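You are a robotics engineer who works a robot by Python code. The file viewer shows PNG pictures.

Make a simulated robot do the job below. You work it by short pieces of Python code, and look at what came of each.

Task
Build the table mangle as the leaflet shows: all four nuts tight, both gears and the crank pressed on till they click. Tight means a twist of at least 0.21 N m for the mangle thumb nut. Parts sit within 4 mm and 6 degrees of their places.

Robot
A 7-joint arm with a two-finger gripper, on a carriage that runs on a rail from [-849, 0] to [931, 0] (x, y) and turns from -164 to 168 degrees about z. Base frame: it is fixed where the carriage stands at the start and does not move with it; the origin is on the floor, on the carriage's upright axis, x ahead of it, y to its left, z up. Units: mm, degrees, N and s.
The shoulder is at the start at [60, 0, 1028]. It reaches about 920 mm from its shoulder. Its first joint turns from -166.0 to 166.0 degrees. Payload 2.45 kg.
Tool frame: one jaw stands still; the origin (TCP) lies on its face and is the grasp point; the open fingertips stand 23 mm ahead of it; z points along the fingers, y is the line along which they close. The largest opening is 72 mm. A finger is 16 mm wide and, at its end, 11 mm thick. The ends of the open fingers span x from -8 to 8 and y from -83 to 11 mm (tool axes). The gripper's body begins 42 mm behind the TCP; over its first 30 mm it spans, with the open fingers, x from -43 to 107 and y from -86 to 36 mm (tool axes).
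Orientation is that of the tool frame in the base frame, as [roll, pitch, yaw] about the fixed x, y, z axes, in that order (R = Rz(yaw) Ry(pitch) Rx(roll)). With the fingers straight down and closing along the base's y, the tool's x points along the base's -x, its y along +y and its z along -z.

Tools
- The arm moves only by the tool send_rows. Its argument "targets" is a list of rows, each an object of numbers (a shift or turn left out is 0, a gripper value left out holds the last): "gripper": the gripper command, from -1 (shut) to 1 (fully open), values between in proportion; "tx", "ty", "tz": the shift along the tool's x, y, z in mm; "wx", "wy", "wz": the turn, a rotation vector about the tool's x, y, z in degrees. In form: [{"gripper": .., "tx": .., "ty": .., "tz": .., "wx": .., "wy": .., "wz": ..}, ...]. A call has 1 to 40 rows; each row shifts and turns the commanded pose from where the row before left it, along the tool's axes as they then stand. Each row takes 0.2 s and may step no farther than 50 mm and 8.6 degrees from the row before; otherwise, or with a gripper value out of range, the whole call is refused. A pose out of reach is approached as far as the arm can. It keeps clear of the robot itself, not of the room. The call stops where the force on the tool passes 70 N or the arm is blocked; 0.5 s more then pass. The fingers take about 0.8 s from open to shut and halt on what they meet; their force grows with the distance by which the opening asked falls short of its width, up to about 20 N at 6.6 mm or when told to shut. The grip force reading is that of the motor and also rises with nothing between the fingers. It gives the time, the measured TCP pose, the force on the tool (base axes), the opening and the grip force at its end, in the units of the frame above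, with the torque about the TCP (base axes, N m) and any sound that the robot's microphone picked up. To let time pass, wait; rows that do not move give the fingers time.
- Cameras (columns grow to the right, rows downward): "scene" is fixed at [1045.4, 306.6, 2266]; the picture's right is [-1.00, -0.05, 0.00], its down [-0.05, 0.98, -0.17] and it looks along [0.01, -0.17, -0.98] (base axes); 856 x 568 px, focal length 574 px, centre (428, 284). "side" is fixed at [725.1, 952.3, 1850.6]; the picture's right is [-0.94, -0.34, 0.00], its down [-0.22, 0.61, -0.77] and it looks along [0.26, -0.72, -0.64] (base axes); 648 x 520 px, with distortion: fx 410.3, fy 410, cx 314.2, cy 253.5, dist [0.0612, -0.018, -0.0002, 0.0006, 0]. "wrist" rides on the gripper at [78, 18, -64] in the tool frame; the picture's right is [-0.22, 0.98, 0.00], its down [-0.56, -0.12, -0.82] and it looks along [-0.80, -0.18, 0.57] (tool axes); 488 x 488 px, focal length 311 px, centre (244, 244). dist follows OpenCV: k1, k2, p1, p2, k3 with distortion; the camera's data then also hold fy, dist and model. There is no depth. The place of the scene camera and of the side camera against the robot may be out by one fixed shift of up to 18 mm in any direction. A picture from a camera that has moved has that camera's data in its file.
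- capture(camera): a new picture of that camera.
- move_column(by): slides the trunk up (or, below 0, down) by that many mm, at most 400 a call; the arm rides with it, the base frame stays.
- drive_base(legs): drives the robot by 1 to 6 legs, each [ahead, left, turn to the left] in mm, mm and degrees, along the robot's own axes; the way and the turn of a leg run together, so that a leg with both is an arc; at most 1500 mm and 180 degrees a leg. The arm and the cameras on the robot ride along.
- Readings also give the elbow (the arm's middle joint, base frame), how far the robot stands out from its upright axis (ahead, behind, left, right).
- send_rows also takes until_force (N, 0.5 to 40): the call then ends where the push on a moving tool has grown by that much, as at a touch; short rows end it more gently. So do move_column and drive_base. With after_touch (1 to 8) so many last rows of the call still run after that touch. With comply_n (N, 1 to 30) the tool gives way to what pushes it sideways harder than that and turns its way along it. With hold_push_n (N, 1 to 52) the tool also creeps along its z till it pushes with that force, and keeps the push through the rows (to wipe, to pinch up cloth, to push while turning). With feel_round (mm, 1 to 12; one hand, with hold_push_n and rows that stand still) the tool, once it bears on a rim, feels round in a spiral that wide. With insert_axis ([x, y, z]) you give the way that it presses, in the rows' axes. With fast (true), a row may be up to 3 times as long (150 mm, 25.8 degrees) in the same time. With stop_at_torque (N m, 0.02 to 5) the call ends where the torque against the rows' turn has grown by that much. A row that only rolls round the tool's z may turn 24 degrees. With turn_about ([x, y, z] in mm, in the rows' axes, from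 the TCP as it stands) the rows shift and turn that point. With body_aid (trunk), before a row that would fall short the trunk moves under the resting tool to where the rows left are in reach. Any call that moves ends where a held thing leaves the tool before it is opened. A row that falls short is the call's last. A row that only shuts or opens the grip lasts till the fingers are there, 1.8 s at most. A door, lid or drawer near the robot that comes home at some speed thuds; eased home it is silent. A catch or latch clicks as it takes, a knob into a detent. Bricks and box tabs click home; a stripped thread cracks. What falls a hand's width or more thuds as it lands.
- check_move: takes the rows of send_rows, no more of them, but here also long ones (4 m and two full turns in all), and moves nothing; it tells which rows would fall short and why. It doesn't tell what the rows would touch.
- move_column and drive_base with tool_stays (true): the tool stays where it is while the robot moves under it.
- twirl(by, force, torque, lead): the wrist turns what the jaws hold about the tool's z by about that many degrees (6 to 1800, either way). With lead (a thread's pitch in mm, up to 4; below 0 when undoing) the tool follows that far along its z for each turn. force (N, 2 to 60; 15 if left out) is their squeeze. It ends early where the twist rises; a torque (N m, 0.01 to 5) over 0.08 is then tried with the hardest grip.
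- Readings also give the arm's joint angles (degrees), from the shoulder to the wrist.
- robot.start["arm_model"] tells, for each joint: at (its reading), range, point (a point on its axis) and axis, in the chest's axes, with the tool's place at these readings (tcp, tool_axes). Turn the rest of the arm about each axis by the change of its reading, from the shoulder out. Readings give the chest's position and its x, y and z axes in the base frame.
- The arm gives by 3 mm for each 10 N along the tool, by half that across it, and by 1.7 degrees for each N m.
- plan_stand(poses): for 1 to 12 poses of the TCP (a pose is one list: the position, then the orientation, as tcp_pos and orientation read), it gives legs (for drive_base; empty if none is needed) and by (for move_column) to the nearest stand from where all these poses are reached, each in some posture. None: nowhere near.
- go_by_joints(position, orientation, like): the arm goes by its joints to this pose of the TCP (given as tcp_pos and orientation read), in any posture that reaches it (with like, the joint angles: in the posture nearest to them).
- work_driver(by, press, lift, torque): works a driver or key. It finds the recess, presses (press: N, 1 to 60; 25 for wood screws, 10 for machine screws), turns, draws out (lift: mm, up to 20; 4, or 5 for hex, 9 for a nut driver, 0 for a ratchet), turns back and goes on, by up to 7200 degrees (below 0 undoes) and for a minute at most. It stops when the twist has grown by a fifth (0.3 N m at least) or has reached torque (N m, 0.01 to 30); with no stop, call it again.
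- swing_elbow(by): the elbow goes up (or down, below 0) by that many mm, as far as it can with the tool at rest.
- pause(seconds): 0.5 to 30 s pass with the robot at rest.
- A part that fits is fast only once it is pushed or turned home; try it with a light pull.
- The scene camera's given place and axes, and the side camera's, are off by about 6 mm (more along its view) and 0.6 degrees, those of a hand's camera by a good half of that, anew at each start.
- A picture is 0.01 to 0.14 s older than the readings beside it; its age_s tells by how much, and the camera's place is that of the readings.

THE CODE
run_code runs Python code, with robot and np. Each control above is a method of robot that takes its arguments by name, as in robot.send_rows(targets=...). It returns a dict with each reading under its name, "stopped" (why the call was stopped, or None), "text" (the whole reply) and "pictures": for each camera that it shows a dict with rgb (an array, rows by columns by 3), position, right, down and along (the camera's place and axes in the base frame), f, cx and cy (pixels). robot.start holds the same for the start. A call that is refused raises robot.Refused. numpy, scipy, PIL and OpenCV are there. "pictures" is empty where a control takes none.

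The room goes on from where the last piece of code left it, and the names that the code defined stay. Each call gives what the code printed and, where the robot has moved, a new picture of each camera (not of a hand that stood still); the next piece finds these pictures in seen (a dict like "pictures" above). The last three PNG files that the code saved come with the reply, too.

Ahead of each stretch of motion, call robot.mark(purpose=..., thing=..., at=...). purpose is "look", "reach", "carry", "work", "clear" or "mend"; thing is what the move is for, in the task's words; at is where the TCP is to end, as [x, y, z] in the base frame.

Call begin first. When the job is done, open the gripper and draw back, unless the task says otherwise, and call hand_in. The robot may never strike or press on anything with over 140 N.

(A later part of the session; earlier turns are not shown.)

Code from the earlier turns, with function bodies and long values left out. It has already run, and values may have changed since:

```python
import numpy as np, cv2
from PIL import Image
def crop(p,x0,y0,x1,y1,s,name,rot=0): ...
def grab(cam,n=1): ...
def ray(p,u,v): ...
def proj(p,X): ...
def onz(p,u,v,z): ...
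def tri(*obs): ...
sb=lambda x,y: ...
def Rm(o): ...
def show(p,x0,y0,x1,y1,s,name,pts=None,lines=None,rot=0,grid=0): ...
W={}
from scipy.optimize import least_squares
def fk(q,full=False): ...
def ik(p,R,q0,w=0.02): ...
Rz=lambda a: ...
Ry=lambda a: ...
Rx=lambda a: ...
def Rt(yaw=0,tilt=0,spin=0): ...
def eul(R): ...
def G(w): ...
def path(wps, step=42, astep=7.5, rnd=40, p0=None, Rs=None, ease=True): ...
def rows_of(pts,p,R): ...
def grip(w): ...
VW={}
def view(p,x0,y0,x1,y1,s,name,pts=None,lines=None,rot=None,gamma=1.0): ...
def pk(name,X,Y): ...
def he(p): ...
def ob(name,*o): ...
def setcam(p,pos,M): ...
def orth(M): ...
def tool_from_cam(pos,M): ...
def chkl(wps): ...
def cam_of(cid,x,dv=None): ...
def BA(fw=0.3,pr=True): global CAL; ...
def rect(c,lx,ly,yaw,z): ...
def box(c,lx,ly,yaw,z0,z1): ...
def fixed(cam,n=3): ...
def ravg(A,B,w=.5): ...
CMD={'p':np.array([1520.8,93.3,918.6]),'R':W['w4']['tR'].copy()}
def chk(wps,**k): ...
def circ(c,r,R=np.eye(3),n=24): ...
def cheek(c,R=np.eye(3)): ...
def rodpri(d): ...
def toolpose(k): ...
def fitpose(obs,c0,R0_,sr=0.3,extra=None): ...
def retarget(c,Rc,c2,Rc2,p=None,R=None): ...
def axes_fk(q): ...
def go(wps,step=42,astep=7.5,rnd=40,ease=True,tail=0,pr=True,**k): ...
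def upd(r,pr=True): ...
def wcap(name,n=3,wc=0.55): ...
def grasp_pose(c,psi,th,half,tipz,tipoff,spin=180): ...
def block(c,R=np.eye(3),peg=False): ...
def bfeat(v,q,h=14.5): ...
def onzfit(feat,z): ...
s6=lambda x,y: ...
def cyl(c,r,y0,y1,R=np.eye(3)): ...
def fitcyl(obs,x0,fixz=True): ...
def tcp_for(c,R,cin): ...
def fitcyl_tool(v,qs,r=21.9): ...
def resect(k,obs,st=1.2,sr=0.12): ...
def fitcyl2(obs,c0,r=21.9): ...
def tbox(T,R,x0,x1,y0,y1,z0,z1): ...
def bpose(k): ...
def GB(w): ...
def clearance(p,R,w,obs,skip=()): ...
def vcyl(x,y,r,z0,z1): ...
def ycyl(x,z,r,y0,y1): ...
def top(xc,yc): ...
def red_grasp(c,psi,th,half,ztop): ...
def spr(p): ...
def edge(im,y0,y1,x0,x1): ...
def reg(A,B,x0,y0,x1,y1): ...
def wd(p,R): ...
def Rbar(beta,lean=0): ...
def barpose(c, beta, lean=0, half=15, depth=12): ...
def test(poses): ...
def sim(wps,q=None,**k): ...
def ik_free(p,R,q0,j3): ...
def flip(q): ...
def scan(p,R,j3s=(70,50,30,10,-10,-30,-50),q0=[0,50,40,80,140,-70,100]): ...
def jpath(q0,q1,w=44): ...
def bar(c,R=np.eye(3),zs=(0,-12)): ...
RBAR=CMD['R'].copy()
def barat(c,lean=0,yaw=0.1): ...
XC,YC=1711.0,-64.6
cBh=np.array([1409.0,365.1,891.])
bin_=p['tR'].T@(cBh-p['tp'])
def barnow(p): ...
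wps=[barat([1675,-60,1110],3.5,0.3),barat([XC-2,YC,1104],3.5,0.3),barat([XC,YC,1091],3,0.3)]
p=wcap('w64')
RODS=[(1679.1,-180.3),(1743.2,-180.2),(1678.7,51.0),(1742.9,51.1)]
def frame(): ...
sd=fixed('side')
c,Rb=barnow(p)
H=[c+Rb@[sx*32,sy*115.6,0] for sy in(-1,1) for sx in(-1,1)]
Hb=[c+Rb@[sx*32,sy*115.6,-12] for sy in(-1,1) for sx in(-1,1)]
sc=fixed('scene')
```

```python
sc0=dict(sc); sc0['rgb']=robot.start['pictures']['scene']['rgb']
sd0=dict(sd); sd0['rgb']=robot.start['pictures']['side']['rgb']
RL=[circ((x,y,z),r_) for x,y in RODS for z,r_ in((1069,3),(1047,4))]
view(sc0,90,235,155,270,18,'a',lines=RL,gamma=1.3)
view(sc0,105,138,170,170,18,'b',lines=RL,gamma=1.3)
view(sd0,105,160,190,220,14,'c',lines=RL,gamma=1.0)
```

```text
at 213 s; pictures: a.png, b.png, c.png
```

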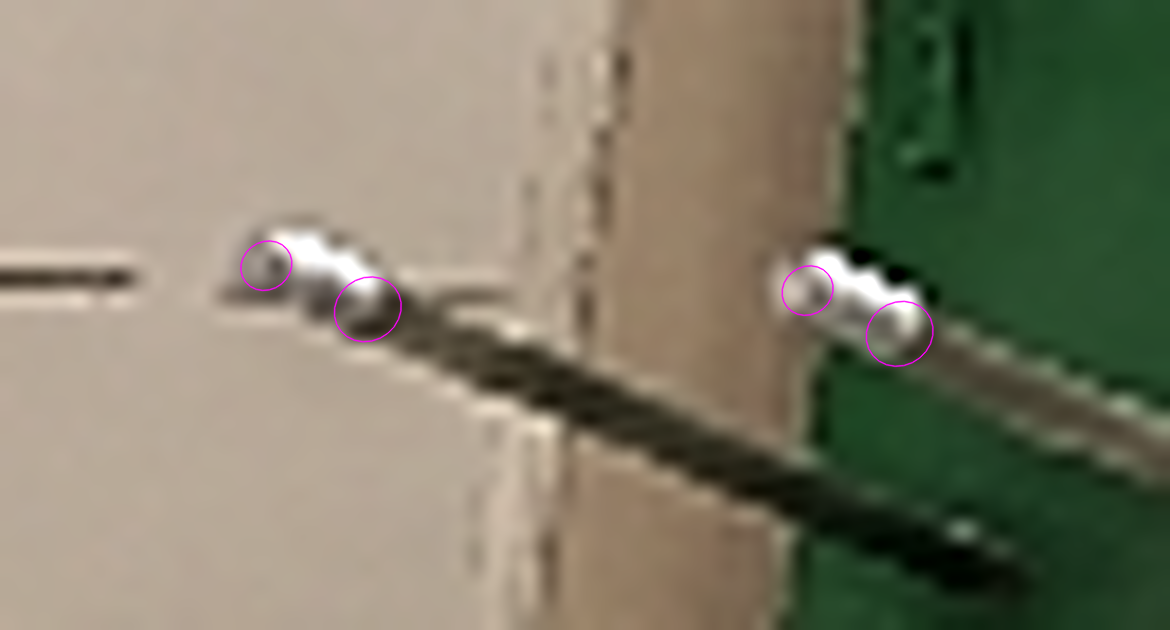

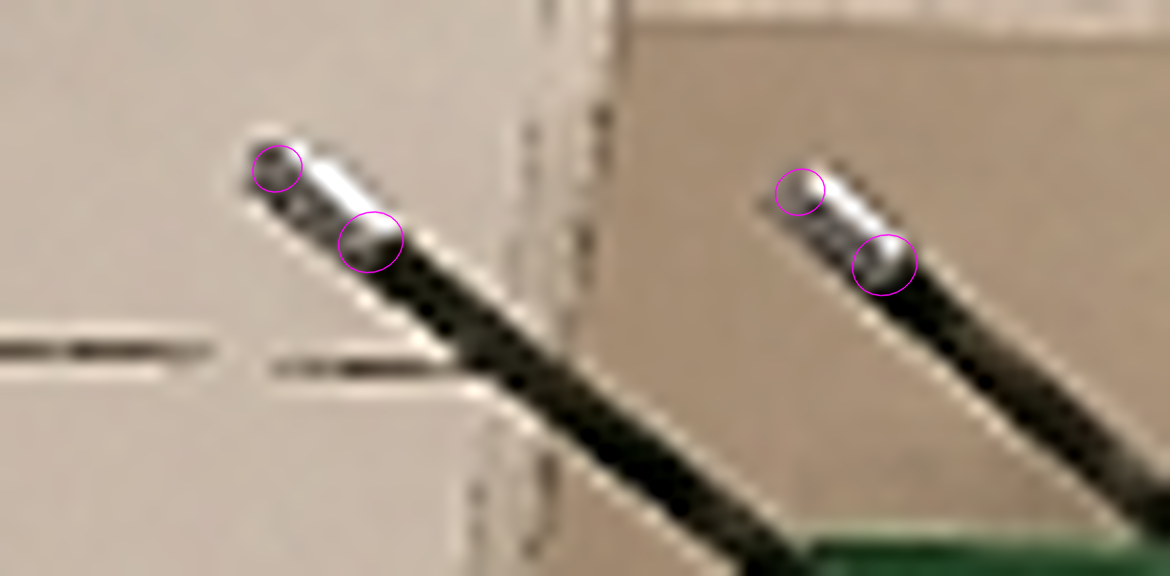

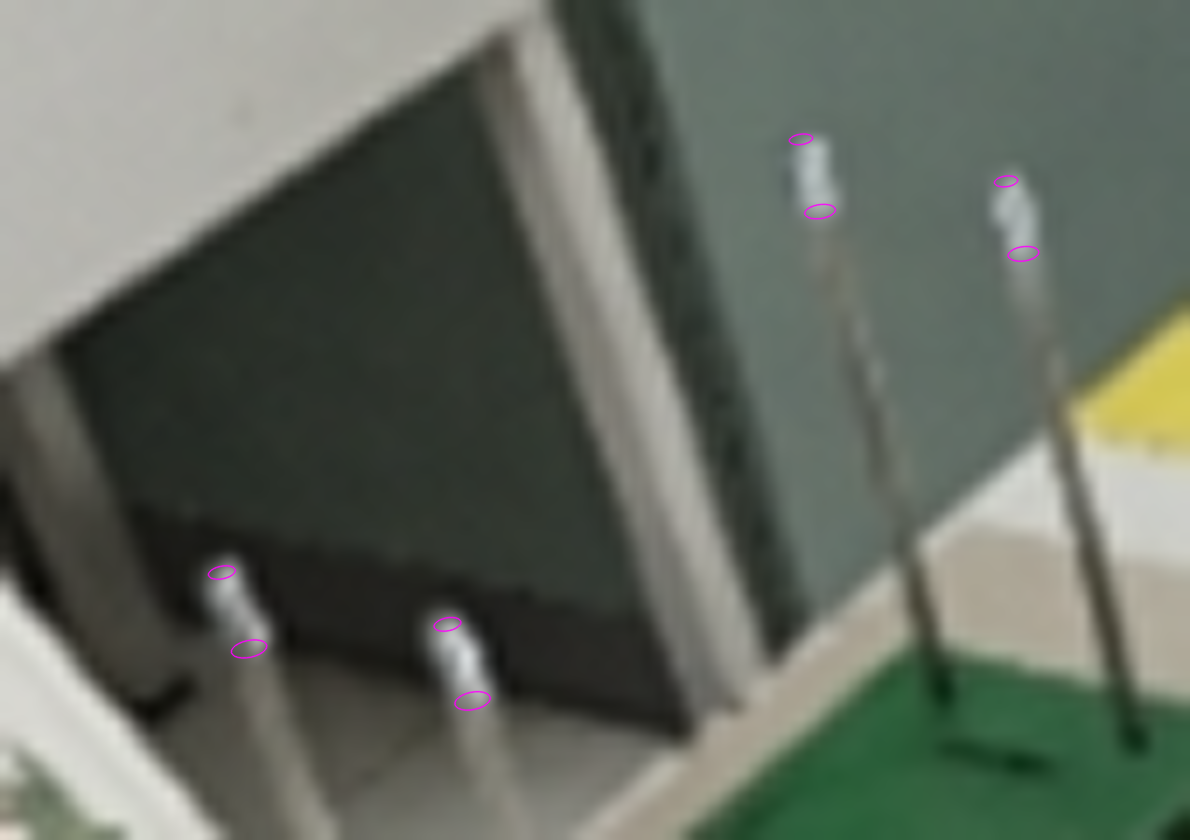

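```python
XB,YB=XC-1.4,YC-0.6
r=go([barat([XB,YB,1088],3,0.2),barat([XB,YB,1074],2.5,0.2)],step=5,rnd=0,until_force=4)
print(r['stopped'],CMD['p']+CMD['R']@bin_)
p=wcap('w65')
view('w65',140,200,360,370,6,'b',lines=frame()+bar(*barnow(p)),rot=0,gamma=0.7)
sc=fixed('scene'); view(sc,85,130,185,275,8,'a',gamma=0.8)
```

```text
t 214.2 p [1694.2, -62.2, 1085.7] o [-177.3, -12.0, -90.2] F [-0.4, 0.8, -5.5] T [0.04, 0.08, 0.02] w 31.5 gf 19.9 q [4.4, 60.3, 9.0, 39.3, -48.5, 94.0, -115.1] []
  cmd [1694.1  -62.5 1083.6] reading-cmd [0.1, 0.34, 2.1] [-0.01, -0.14, 0.16]
None [1709.6  -65.2 1074. ]
w65 cam-cmd [0.51, -1.45, 1.15] read-cmd [0.1, 0.34, 2.1]
at 214 s; pictures: scene, wrist, side, b.png, a.png
```

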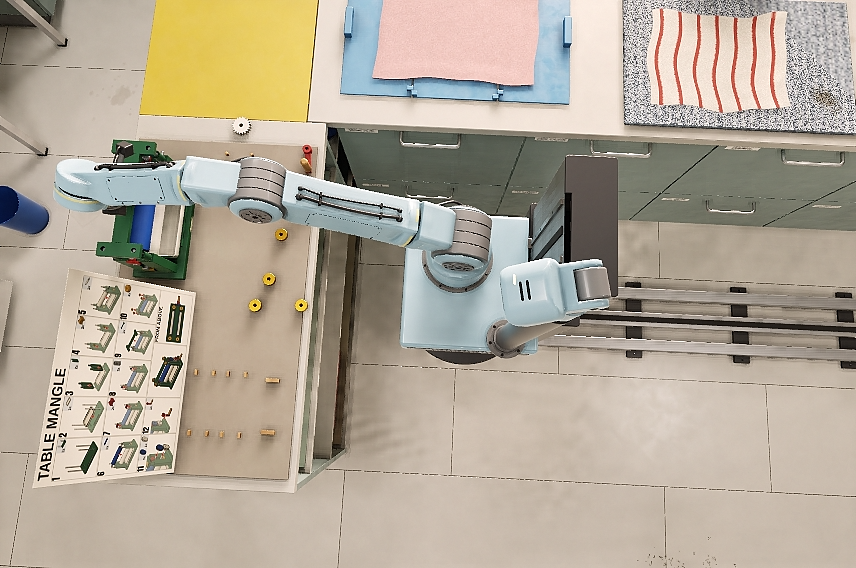

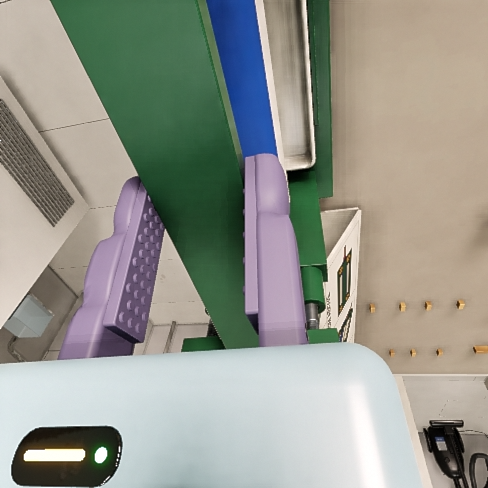

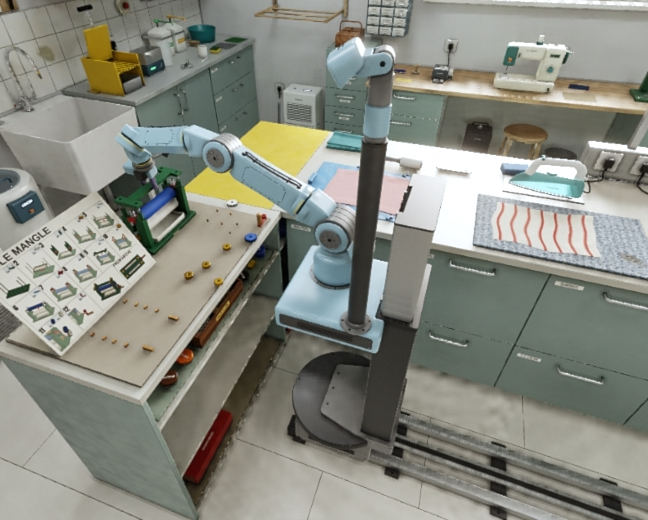

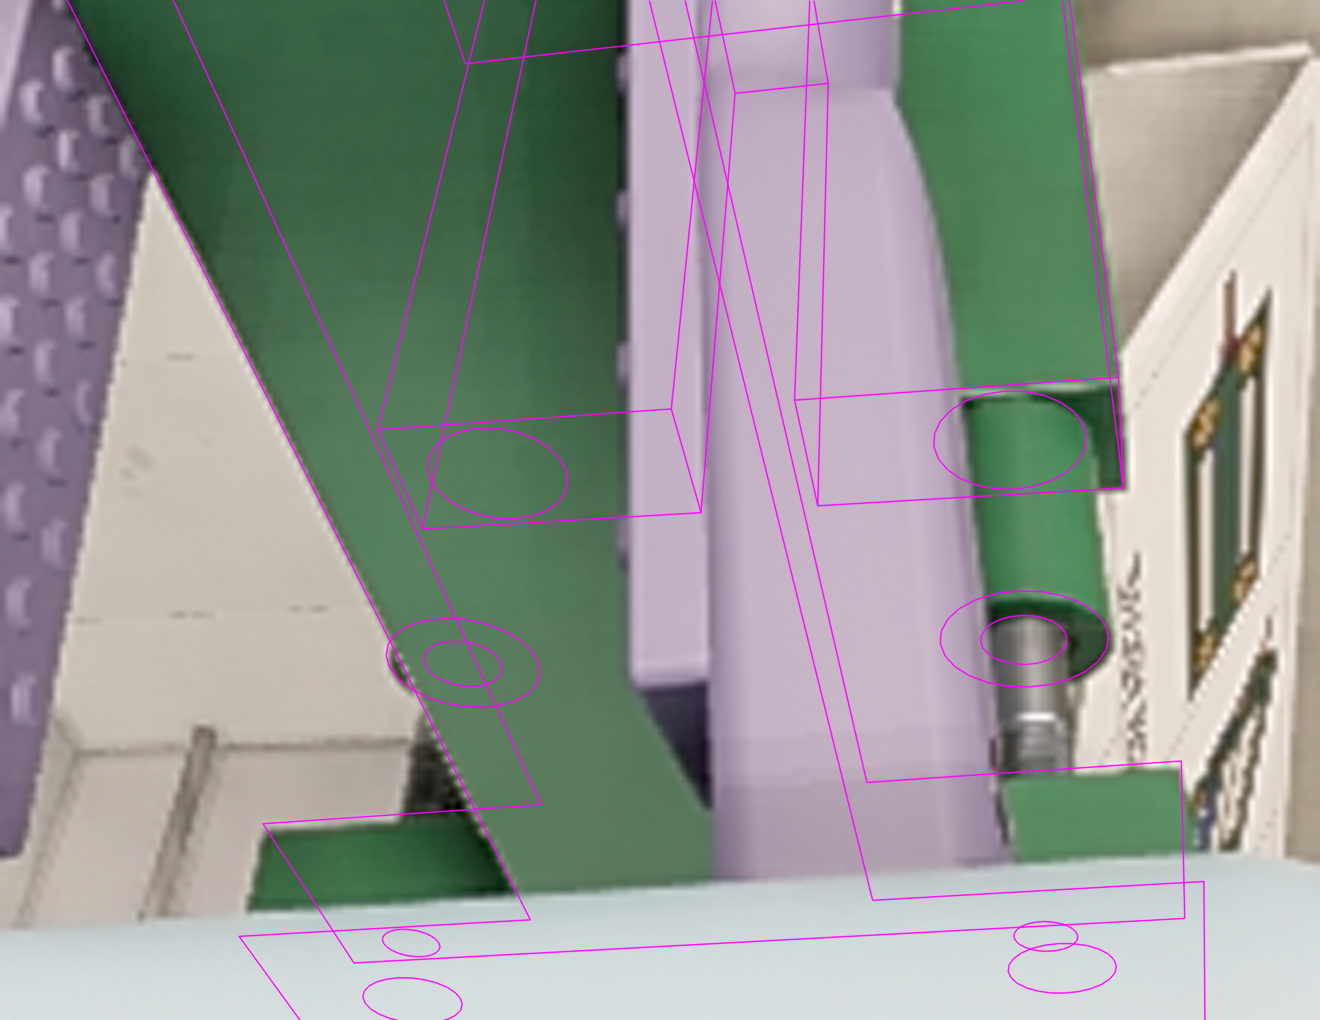

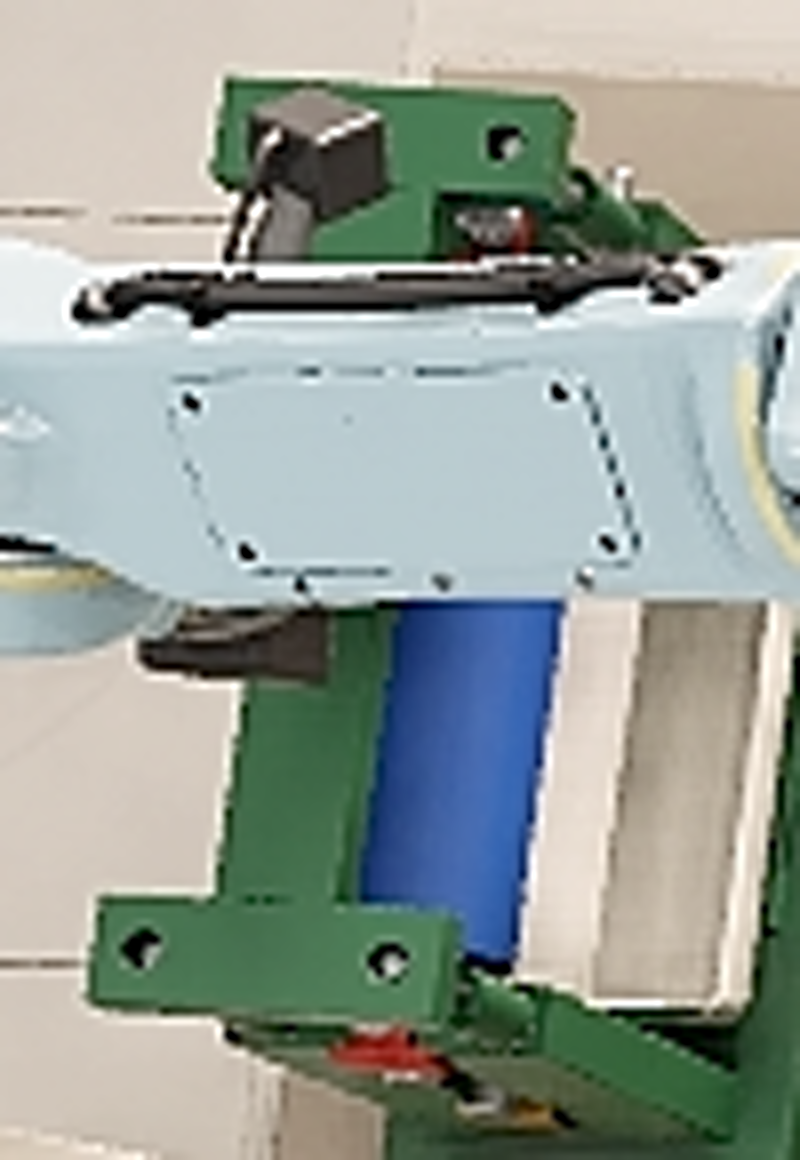

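```python
r=go([barat([XB+0.3,YB,1058],0.5,0.2),barat([XB+0.4,YB,1045],0,0.2)],step=6,rnd=0,until_force=7)
print(r['stopped'],CMD['p']+CMD['R']@bin_)
p=wcap('w66')
view('w66',140,200,360,370,6,'b',lines=frame()+bar(*barnow(p)),rot=0,gamma=0.7)
sd=fixed('side'); view(sd,100,150,200,230,12,'c',gamma=0.8)
```

```text
t 216.4 p [1695.3, -63.3, 1059.4] o [-180.0, -12.1, -89.8] F [0.3, -0.4, -4.2] T [-0.05, 0.11, 0.03] w 31.5 gf 19.7 q [4.0, 63.5, 8.3, 36.7, -48.9, 96.3, -116.7] ["stopped in row 7: the force on the tool changed by as much as was asked; the commanded pose now lies on the row's line, as far along as the tool got"]
  cmd [1694.9  -62.5 1059.4] reading-cmd [0.43, -0.77, 0.01] [-0.1, 0.16, -0.0]
stopped in row 7: the force on the tool changed by as much as was asked; the commanded pose now lies on the row's line, as far along as the tool got [1710.   -65.2 1049.2]
w66 cam-cmd [-0.11, 0.11, 0.48] read-cmd [0.43, -0.77, 0.01]
at 216 s; pictures: scene, wrist, side, b.png, c.png
```

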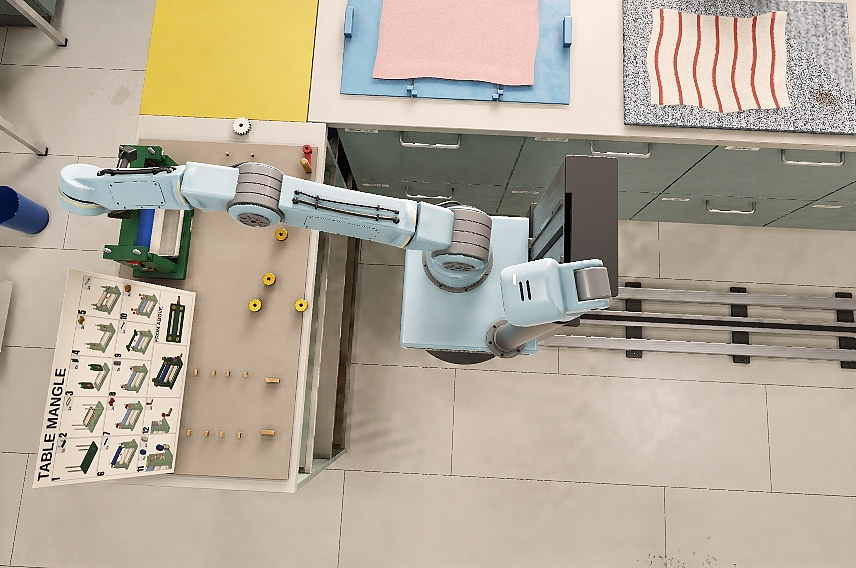

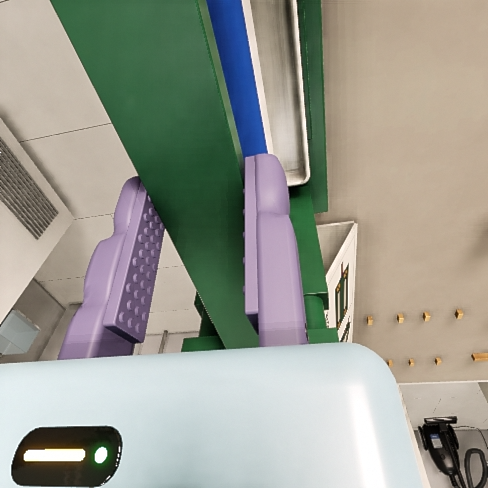

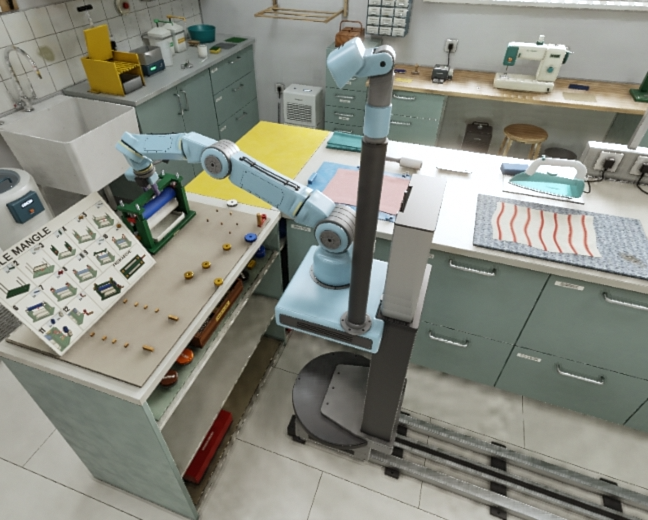

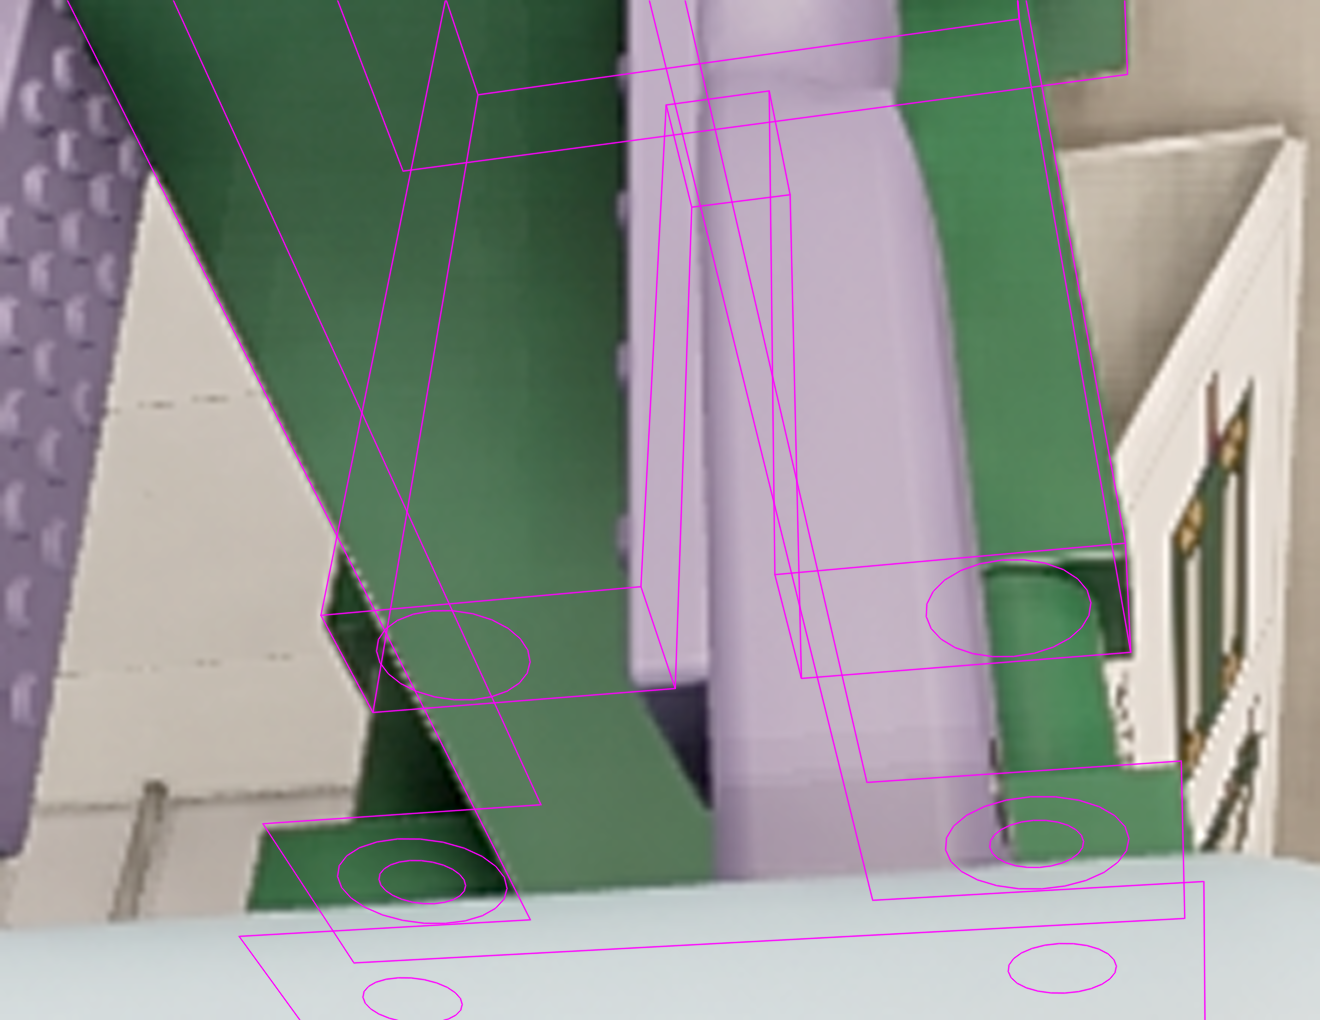

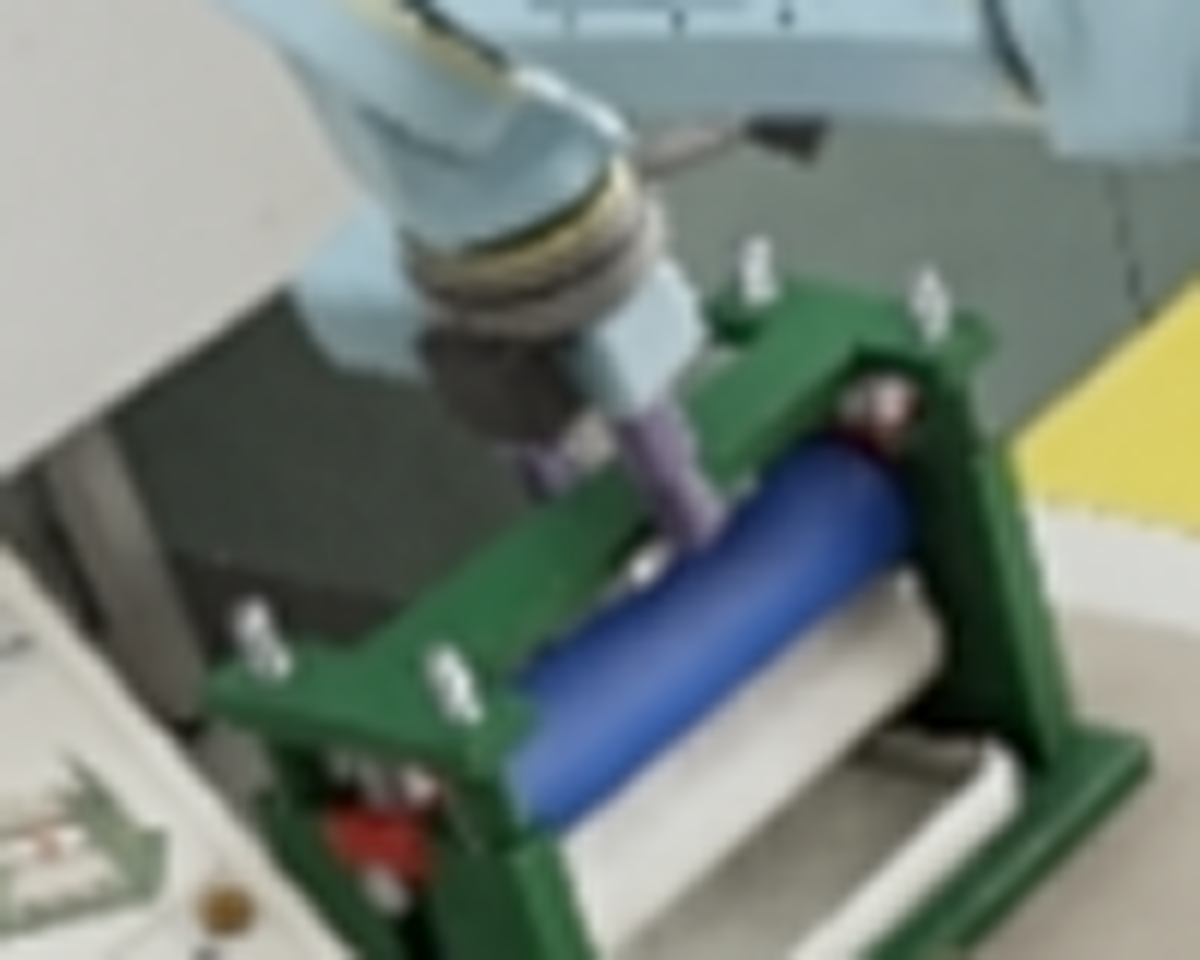

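```python
NUT=[(1423.4,-48.9),(1442.1,64.0),(1468.8,130.1),(1358.1,123.6)]
c=[]
for k,p_ in W.items():
    for i,(x,y) in enumerate(NUT):
        X=np.array([x,y,880.]); d=X-p_['position']
        if d@p_['along']<=20: continue
        u,v=proj(p_,X)
        if 25<u<463 and 25<v<330: c.append((round(float(np.linalg.norm(d))),k,i,int(u),int(v),round(float(np.degrees(np.arccos(-d[2]/np.linalg.norm(d)))))))
c.sort(); print(c[:24])
tiles=[]
for d,k,i,u,v,a in c[:12]:
    h=int(30*311/d); im=np.asarray(W[k]['rgb']).astype(np.uint8); im=np.pad(im,((80,80),(80,80),(0,0)))[v-h+80:v+h+80,u-h+80:u+h+80]
    t=cv2.resize(im,(330,330),interpolation=cv2.INTER_CUBIC); cv2.putText(t,f'{k} n{i+1} {a}',(5,20),0,0.6,(255,0,255),1); tiles.append(t)
Image.fromarray(np.concatenate([np.concatenate(tiles[j:j+4],1) for j in (0,4,8)],0)).save('a.png')
```

```text
[(110, 'w5', 2, 49, 114, 43), (126, 'w4', 2, 59, 78, 39), (146, 'w3', 1, 60, 182, 51), (160, 'w5', 1, 103, 250, 60), (162, 'w28', 3, 46, 80, 47), (172, 'w4', 1, 104, 219, 55), (174, 'w27', 0, 439, 267, 23), (179, 'w27', 1, 299, 78, 26), (200, 'w27', 3, 115, 123, 37), (213, 'w2', 1, 115, 68, 32), (231, 'w3', 0, 148, 302, 67), (264, 'w4', 0, 164, 309, 68), (279, 'w2', 0, 167, 205, 50), (353, 'w31', 2, 243, 281, 62), (355, 'w1', 2, 438, 51, 36), (375, 'w37', 2, 177, 288, 64), (376, 'w63', 1, 449, 127, 34), (396, 'w31', 3, 155, 292, 65), (401, 'w63', 2, 409, 188, 39), (417, 'w31', 1, 234, 306, 66), (436, 'w37', 3, 96, 299, 68), (440, 'w37', 1, 178, 311, 68)]
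at 216 s; pictures: a.png
```

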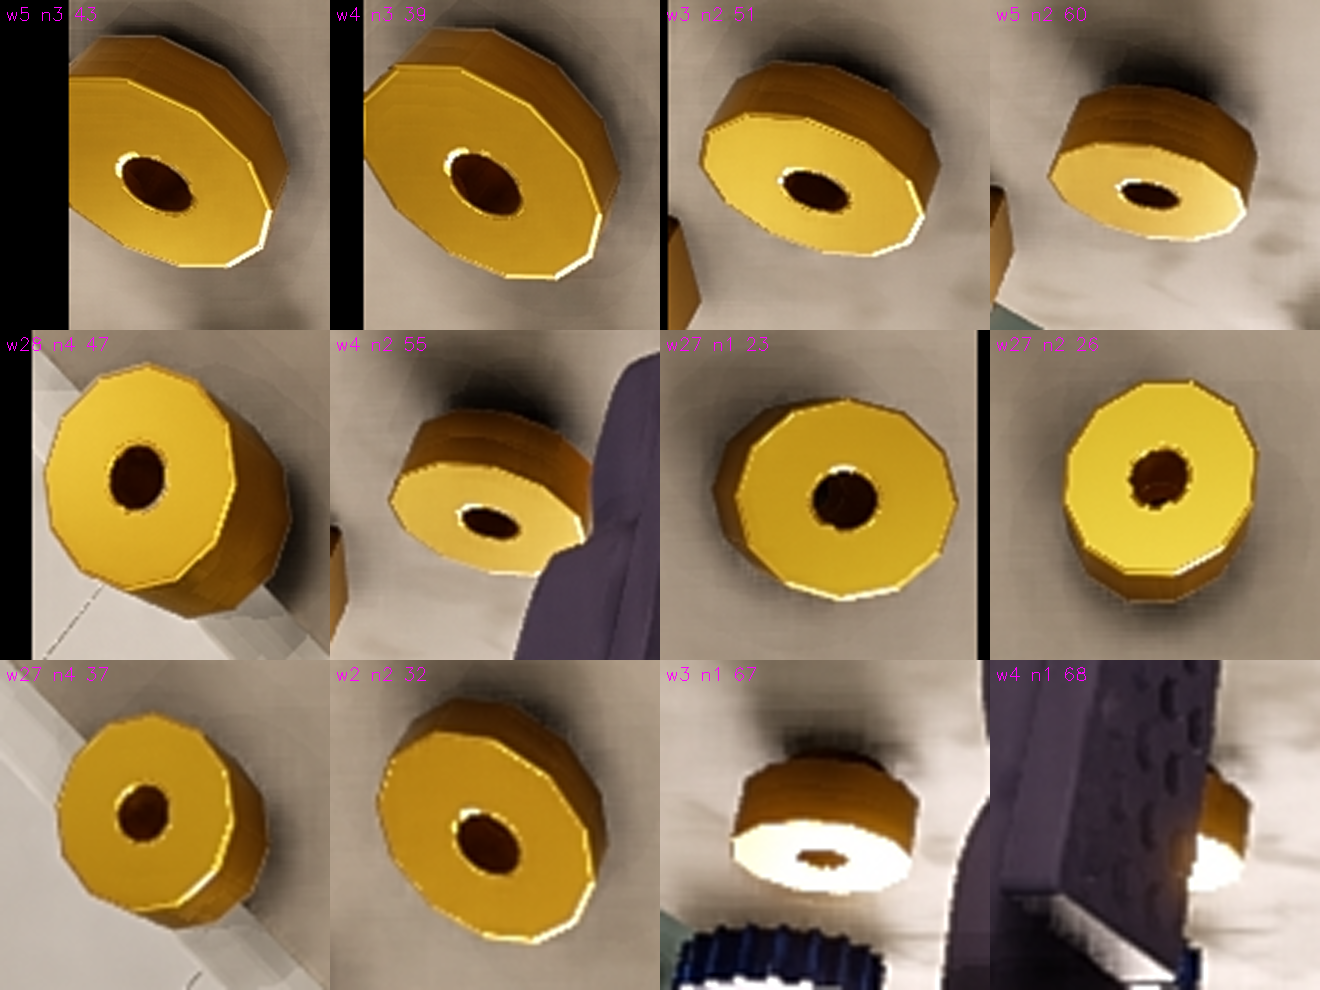

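```python
def nutw(c,a0,R=np.eye(3),rc=16.5,t=11,h=15,rb=11):
    ring=lambda z:[np.array(c)+R@[rc*np.cos(np.radians(a0+30*k)),rc*np.sin(np.radians(a0+30*k)),z] for k in range(13)]
    cr=lambda r,z:[np.array(c)+R@[r*np.cos(a),r*np.sin(a),z] for a in np.linspace(0,2*np.pi,25)]
    return [ring(0),ring(-t),cr(4.4,0),cr(rb,-h)]
def tile(k,i,s=440,lines=None,half=27):
    p_=W[k]; X=np.array([*NUT[i],880.]); d=np.linalg.norm(X-p_['position']); u,v=proj(p_,X); h=int(half*311/d*1.1)
    x0,y0=int(max(0,min(488-2*h,u-h))),int(max(0,v-h)); sc_=s/(2*h)
    view(k,x0,y0,x0+2*h,y0+2*h,sc_,f't{k}{i}',lines=lines,rot=0,gamma=0.8); im=np.array(Image.open(f't{k}{i}.png')); return cv2.resize(im,(s,s))
T=[tile(k,i,lines=nutw([*NUT[i],885.4],0)) for k,i in (('w27',0),('w27',1),('w4',2),('w27',3),('w3',0),('w5',1))]
Image.fromarray(np.concatenate([np.concatenate(T[:3],1),np.concatenate(T[3:],1)],0)).save('a.png')
```

```text
at 216 s; pictures: tw30.png, tw51.png, a.png
```

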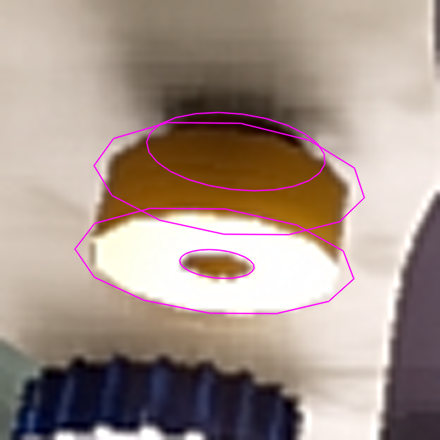

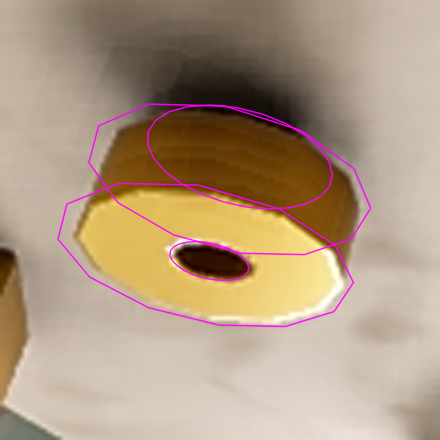

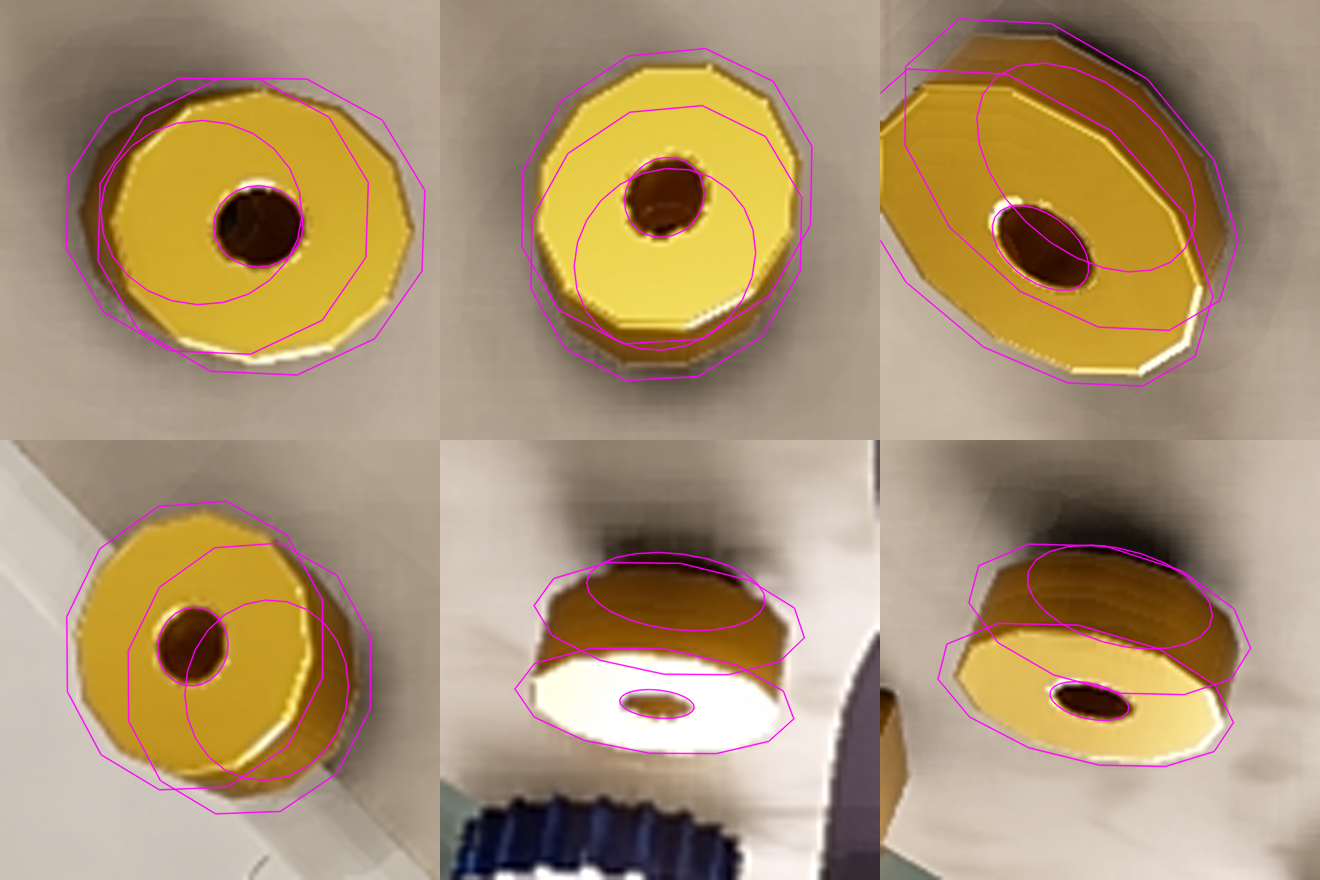

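```python
def nutfit(pts,z=885.0):
    X=np.array([onz(p_,u,v,z)[:2] for p_,u,v in pts]); c=X.mean(0)
    def f(s): 
        d=X-s[:2]; a=np.degrees(np.arctan2(d[:,1],d[:,0])); k=np.round((a-s[3])/30); b=np.radians(s[3]+30*k)
        return (d-s[2]*np.c_[np.cos(b),np.sin(b)]).ravel()
    A=np.c_[2*X,np.ones(len(X))]; s=np.linalg.lstsq(A,(X**2).sum(1),rcond=None)[0]; c=s[:2]; r_=np.sqrt(s[2]+c@c)
    a=np.degrees(np.arctan2(*(X-c).T[::-1])); a0=np.degrees(np.angle(np.exp(1j*np.radians(a*12)).mean()))/12
    s=least_squares(f,[*c,r_,a0]); return np.round(s.x,1),round(float(np.abs(s.fun).max()),1)
def pt(name,X,Y,s=440):
    p_,x0,y0,x1,y1,sc_,rot=VW[name]; return p_,x0+X*(x1-x0)/s,y0+Y*(y1-y0)/s
print(1,nutfit([pt('tw270',*q) for q in ((262,90),(340,107),(394,158),(414,229),(390,298),(333,347),(257,364),(182,343),(113,225))]))
print(2,nutfit([pt('tw271',q[0]-440,q[1]) for q in ((645,67),(712,65),(768,98),(799,160),(795,232),(754,295),(688,329),(618,326),(536,208),(547,165)) if q!=(536,208) and q!=(547,165)]))
print(3,nutfit([pt('tw42',q[0]-880,q[1]) for q in ((922,86),(1010,90),(1105,137),(1173,213),(1203,290),(1192,348),(1143,375),(1072,373))]))
print(4,nutfit([pt('tw273',q[0],q[1]-440) for q in ((205,513),(258,535),(300,585),(310,655),(294,722),(250,765),(195,775),(78,635),(100,570),(148,525))]))
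```

```text
1 (array([1423.6,  -49.2,   14.9,  -14.3]), 0.2)
2 (array([1442.3,   64.1,   14.9,   -4.3]), 0.3)
3 (array([1468.9,  129.9,   15.2,    1.6]), 0.3)
4 (array([1358.4,  123.8,   14.8,    9.6]), 1.0)
at 216 s; pictures: none, as the robot has not moved
```

```python
NUT=[(1423.6,-49.2),(1442.3,64.1),(1468.9,129.9),(1358.4,123.8)]
def Rv(A): return Rt(A,0,180)
def vpose(xy,A,tipz,half=14.4):
    R=Rv(A); return np.array([xy[0],xy[1],tipz+23])+half*R[:,1],R
robot.mark(purpose='clear',thing='top bar',at=[float(v) for v in CMD['p']+[-30,0,40]])
grip(42)
pg,Rg=vpose(NUT[2],-73.4,873,17.7); pre=pg+[0,0,30]
R0c=CMD['R'].copy(); p0c=CMD['p'].copy()
wps=[(p0c+[-4,0,3],R0c,42),(p0c+[-5,3,30],Ry(-2)@R0c,42),(p0c+[-70,15,48],Ry(-2)@R0c,42),(pre+[15,-12,60],Rg,40),(pre,Rg,40)]
chk(wps,rnd=20)
robot.mark(purpose='reach',thing='thumb nut',at=[float(v) for v in pg])
r=go(wps,rnd=20)
p=wcap('w67')
view('w67',120,40,340,260,5,'a',lines=nutw([*NUT[2],885.4],1.6,rc=15,rb=9.5),rot=0)
sc=fixed('scene'); view(sc,85,130,215,290,7,'b',gamma=0.8)
```

```text
t 217.7 p [1695.6, -63.7, 1059.2] o [179.9, -12.1, -89.8] F [-0.3, -0.1, -0.3] T [0.01, -0.02, -0.01] w 41.6 gf 0.1 q [4.0, 63.7, 8.2, 36.3, -49.0, 96.6, -117.0] ['mean force: [-0.01, -0.22, -0.87]']
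12 every row is in reach
t 220.6 p [1450.3, 124.8, 926.3] o [179.9, 0.1, -73.5] F [0.5, 0.8, -0.4] T [0.02, 0.03, 0.03] w 40.0 gf 0.0 q [-2.3, 43.8, 17.9, 111.5, -34.6, 33.3, -76.6] []
  cmd [1451.9  124.8  926. ] reading-cmd [-1.64, -0.04, 0.3] [0.07, 0.12, -0.1]
w67 cam-cmd [-0.47, -0.24, 2.54] read-cmd [-1.64, -0.04, 0.3]
at 221 s; pictures: scene, wrist, side, a.png, b.png
```

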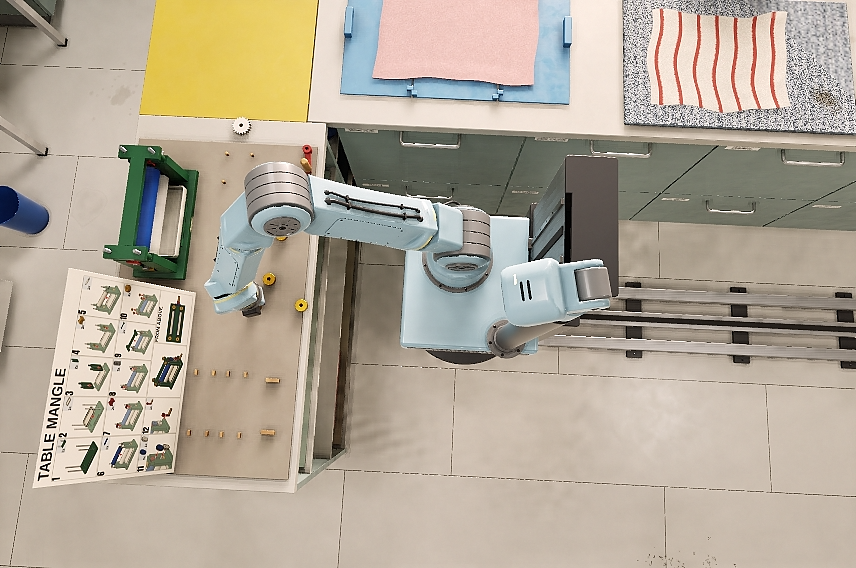

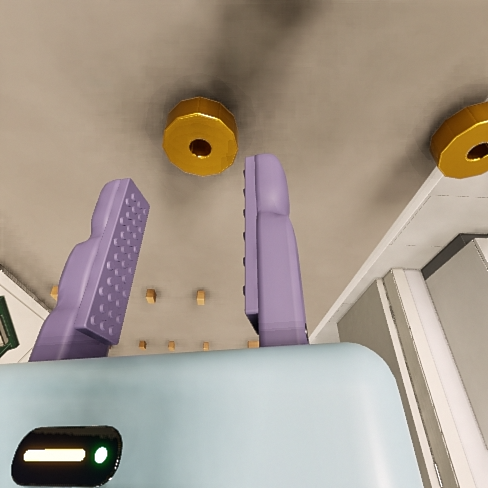

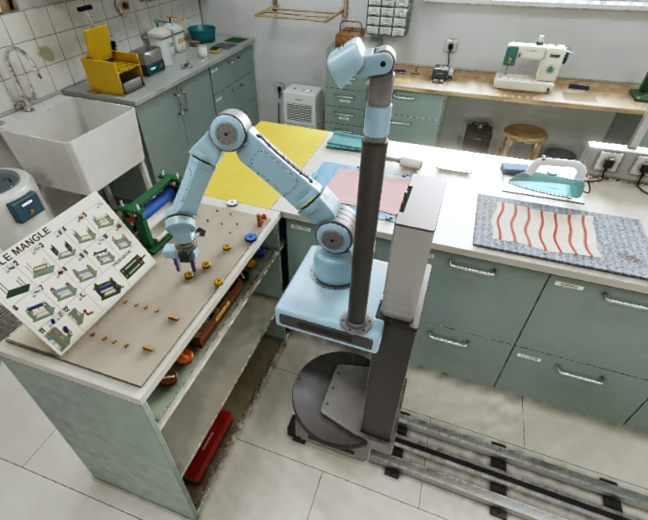

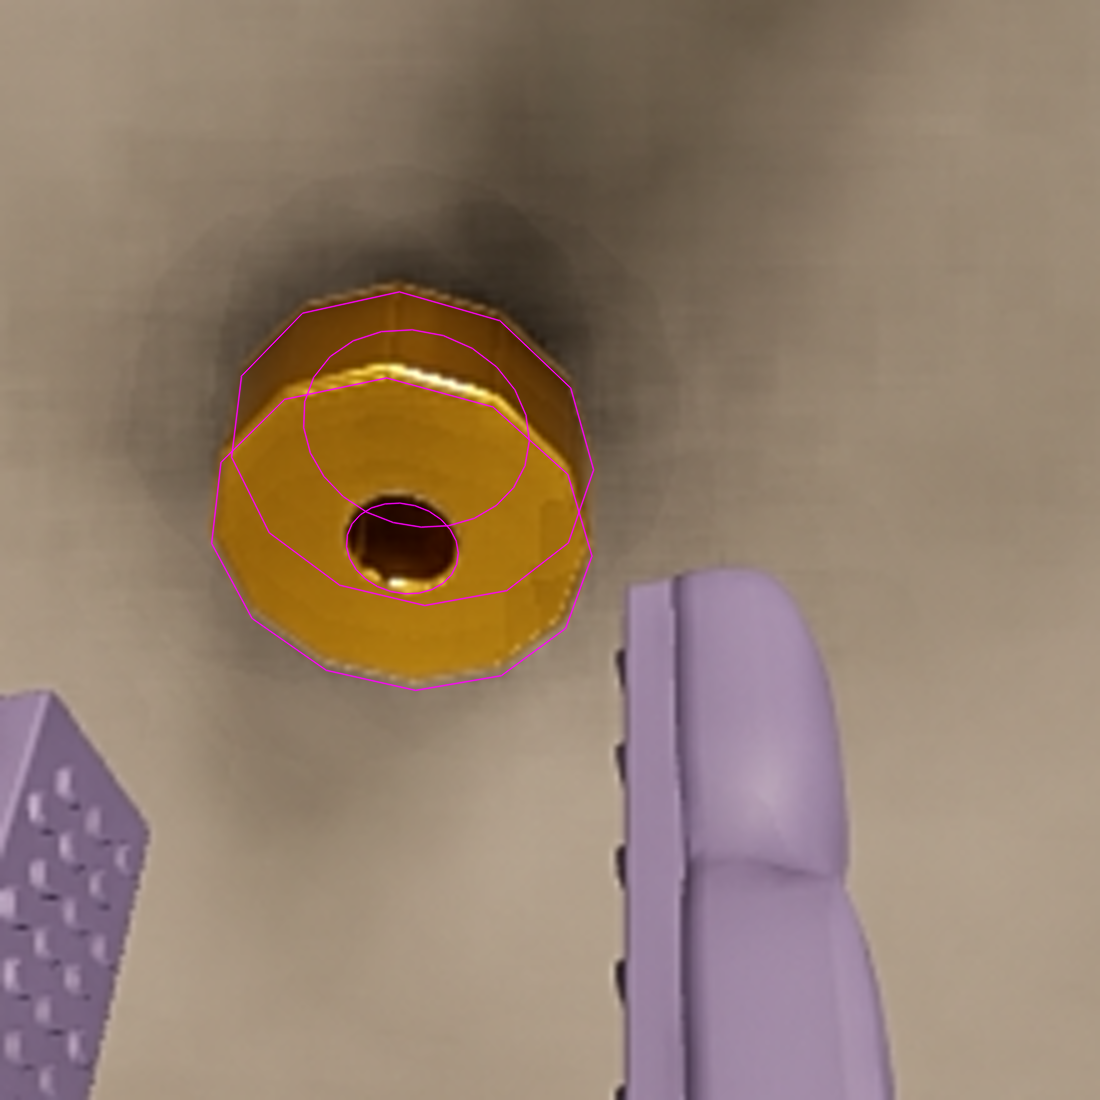

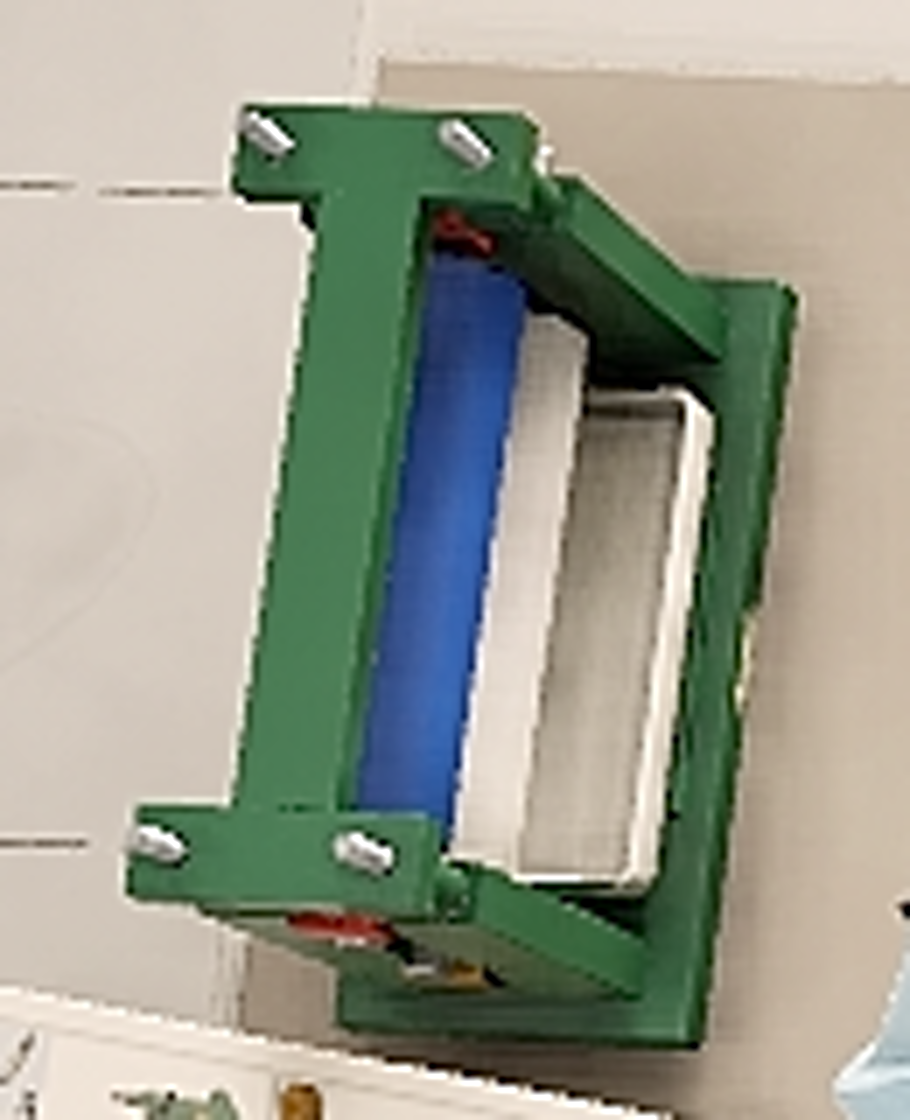

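```python
n=np.array(NUT[2])+0.4*Rg[:2,0]
pg,Rg=vpose(n,-73.4,873,17.6)
r=go([(pg,Rg)],step=14,until_force=4); print(r['stopped'])
if not r['stopped']:
    r=go([(pg-2.6*Rg[:,1],Rg)],ease=False)
    grip(0)
p=wcap('w68')
view('w68',130,110,290,270,7,'a',lines=nutw([*n,885.4],1.6,rc=15,rb=9.5),rot=0)
```

```text
t 222.3 p [1451.0, 125.2, 896.8] o [179.9, 0.1, -73.5] F [0.4, -0.2, -0.5] T [0.03, -0.01, -0.04] w 40.0 gf 0.0 q [-3.7, 47.2, 15.9, 111.2, -35.3, 29.4, -74.1] []
  cmd [1452.1  124.5  896. ] reading-cmd [-1.15, 0.71, 0.8] [0.07, 0.12, -0.1]
None
t 222.8 p [1454.0, 125.6, 897.3] o [-180.0, 0.1, -73.5] F [0.6, -0.6, -0.4] T [-0.02, -0.01, -0.02] w 40.0 gf 0.2 q [-3.6, 47.4, 16.0, 110.7, -35.3, 29.8, -74.4] []
  cmd [1454.6  125.2  896. ] reading-cmd [-0.64, 0.37, 1.3] [0.1, 0.03, -0.1]
t 223.6 p [1454.0, 125.6, 897.2] o [179.9, 0.1, -73.5] F [-0.1, 0.1, 0.3] T [-0.01, 0.01, -0.02] w 28.2 gf 19.8 q [-3.6, 47.4, 16.0, 110.7, -35.3, 29.8, -74.4] ['mean force: [-0.07, 0.03, -0.35]']
w68 cam-cmd [-0.04, 0.19, 1.18] read-cmd [-0.64, 0.37, 1.2]
at 224 s; pictures: scene, wrist, side, a.png
```

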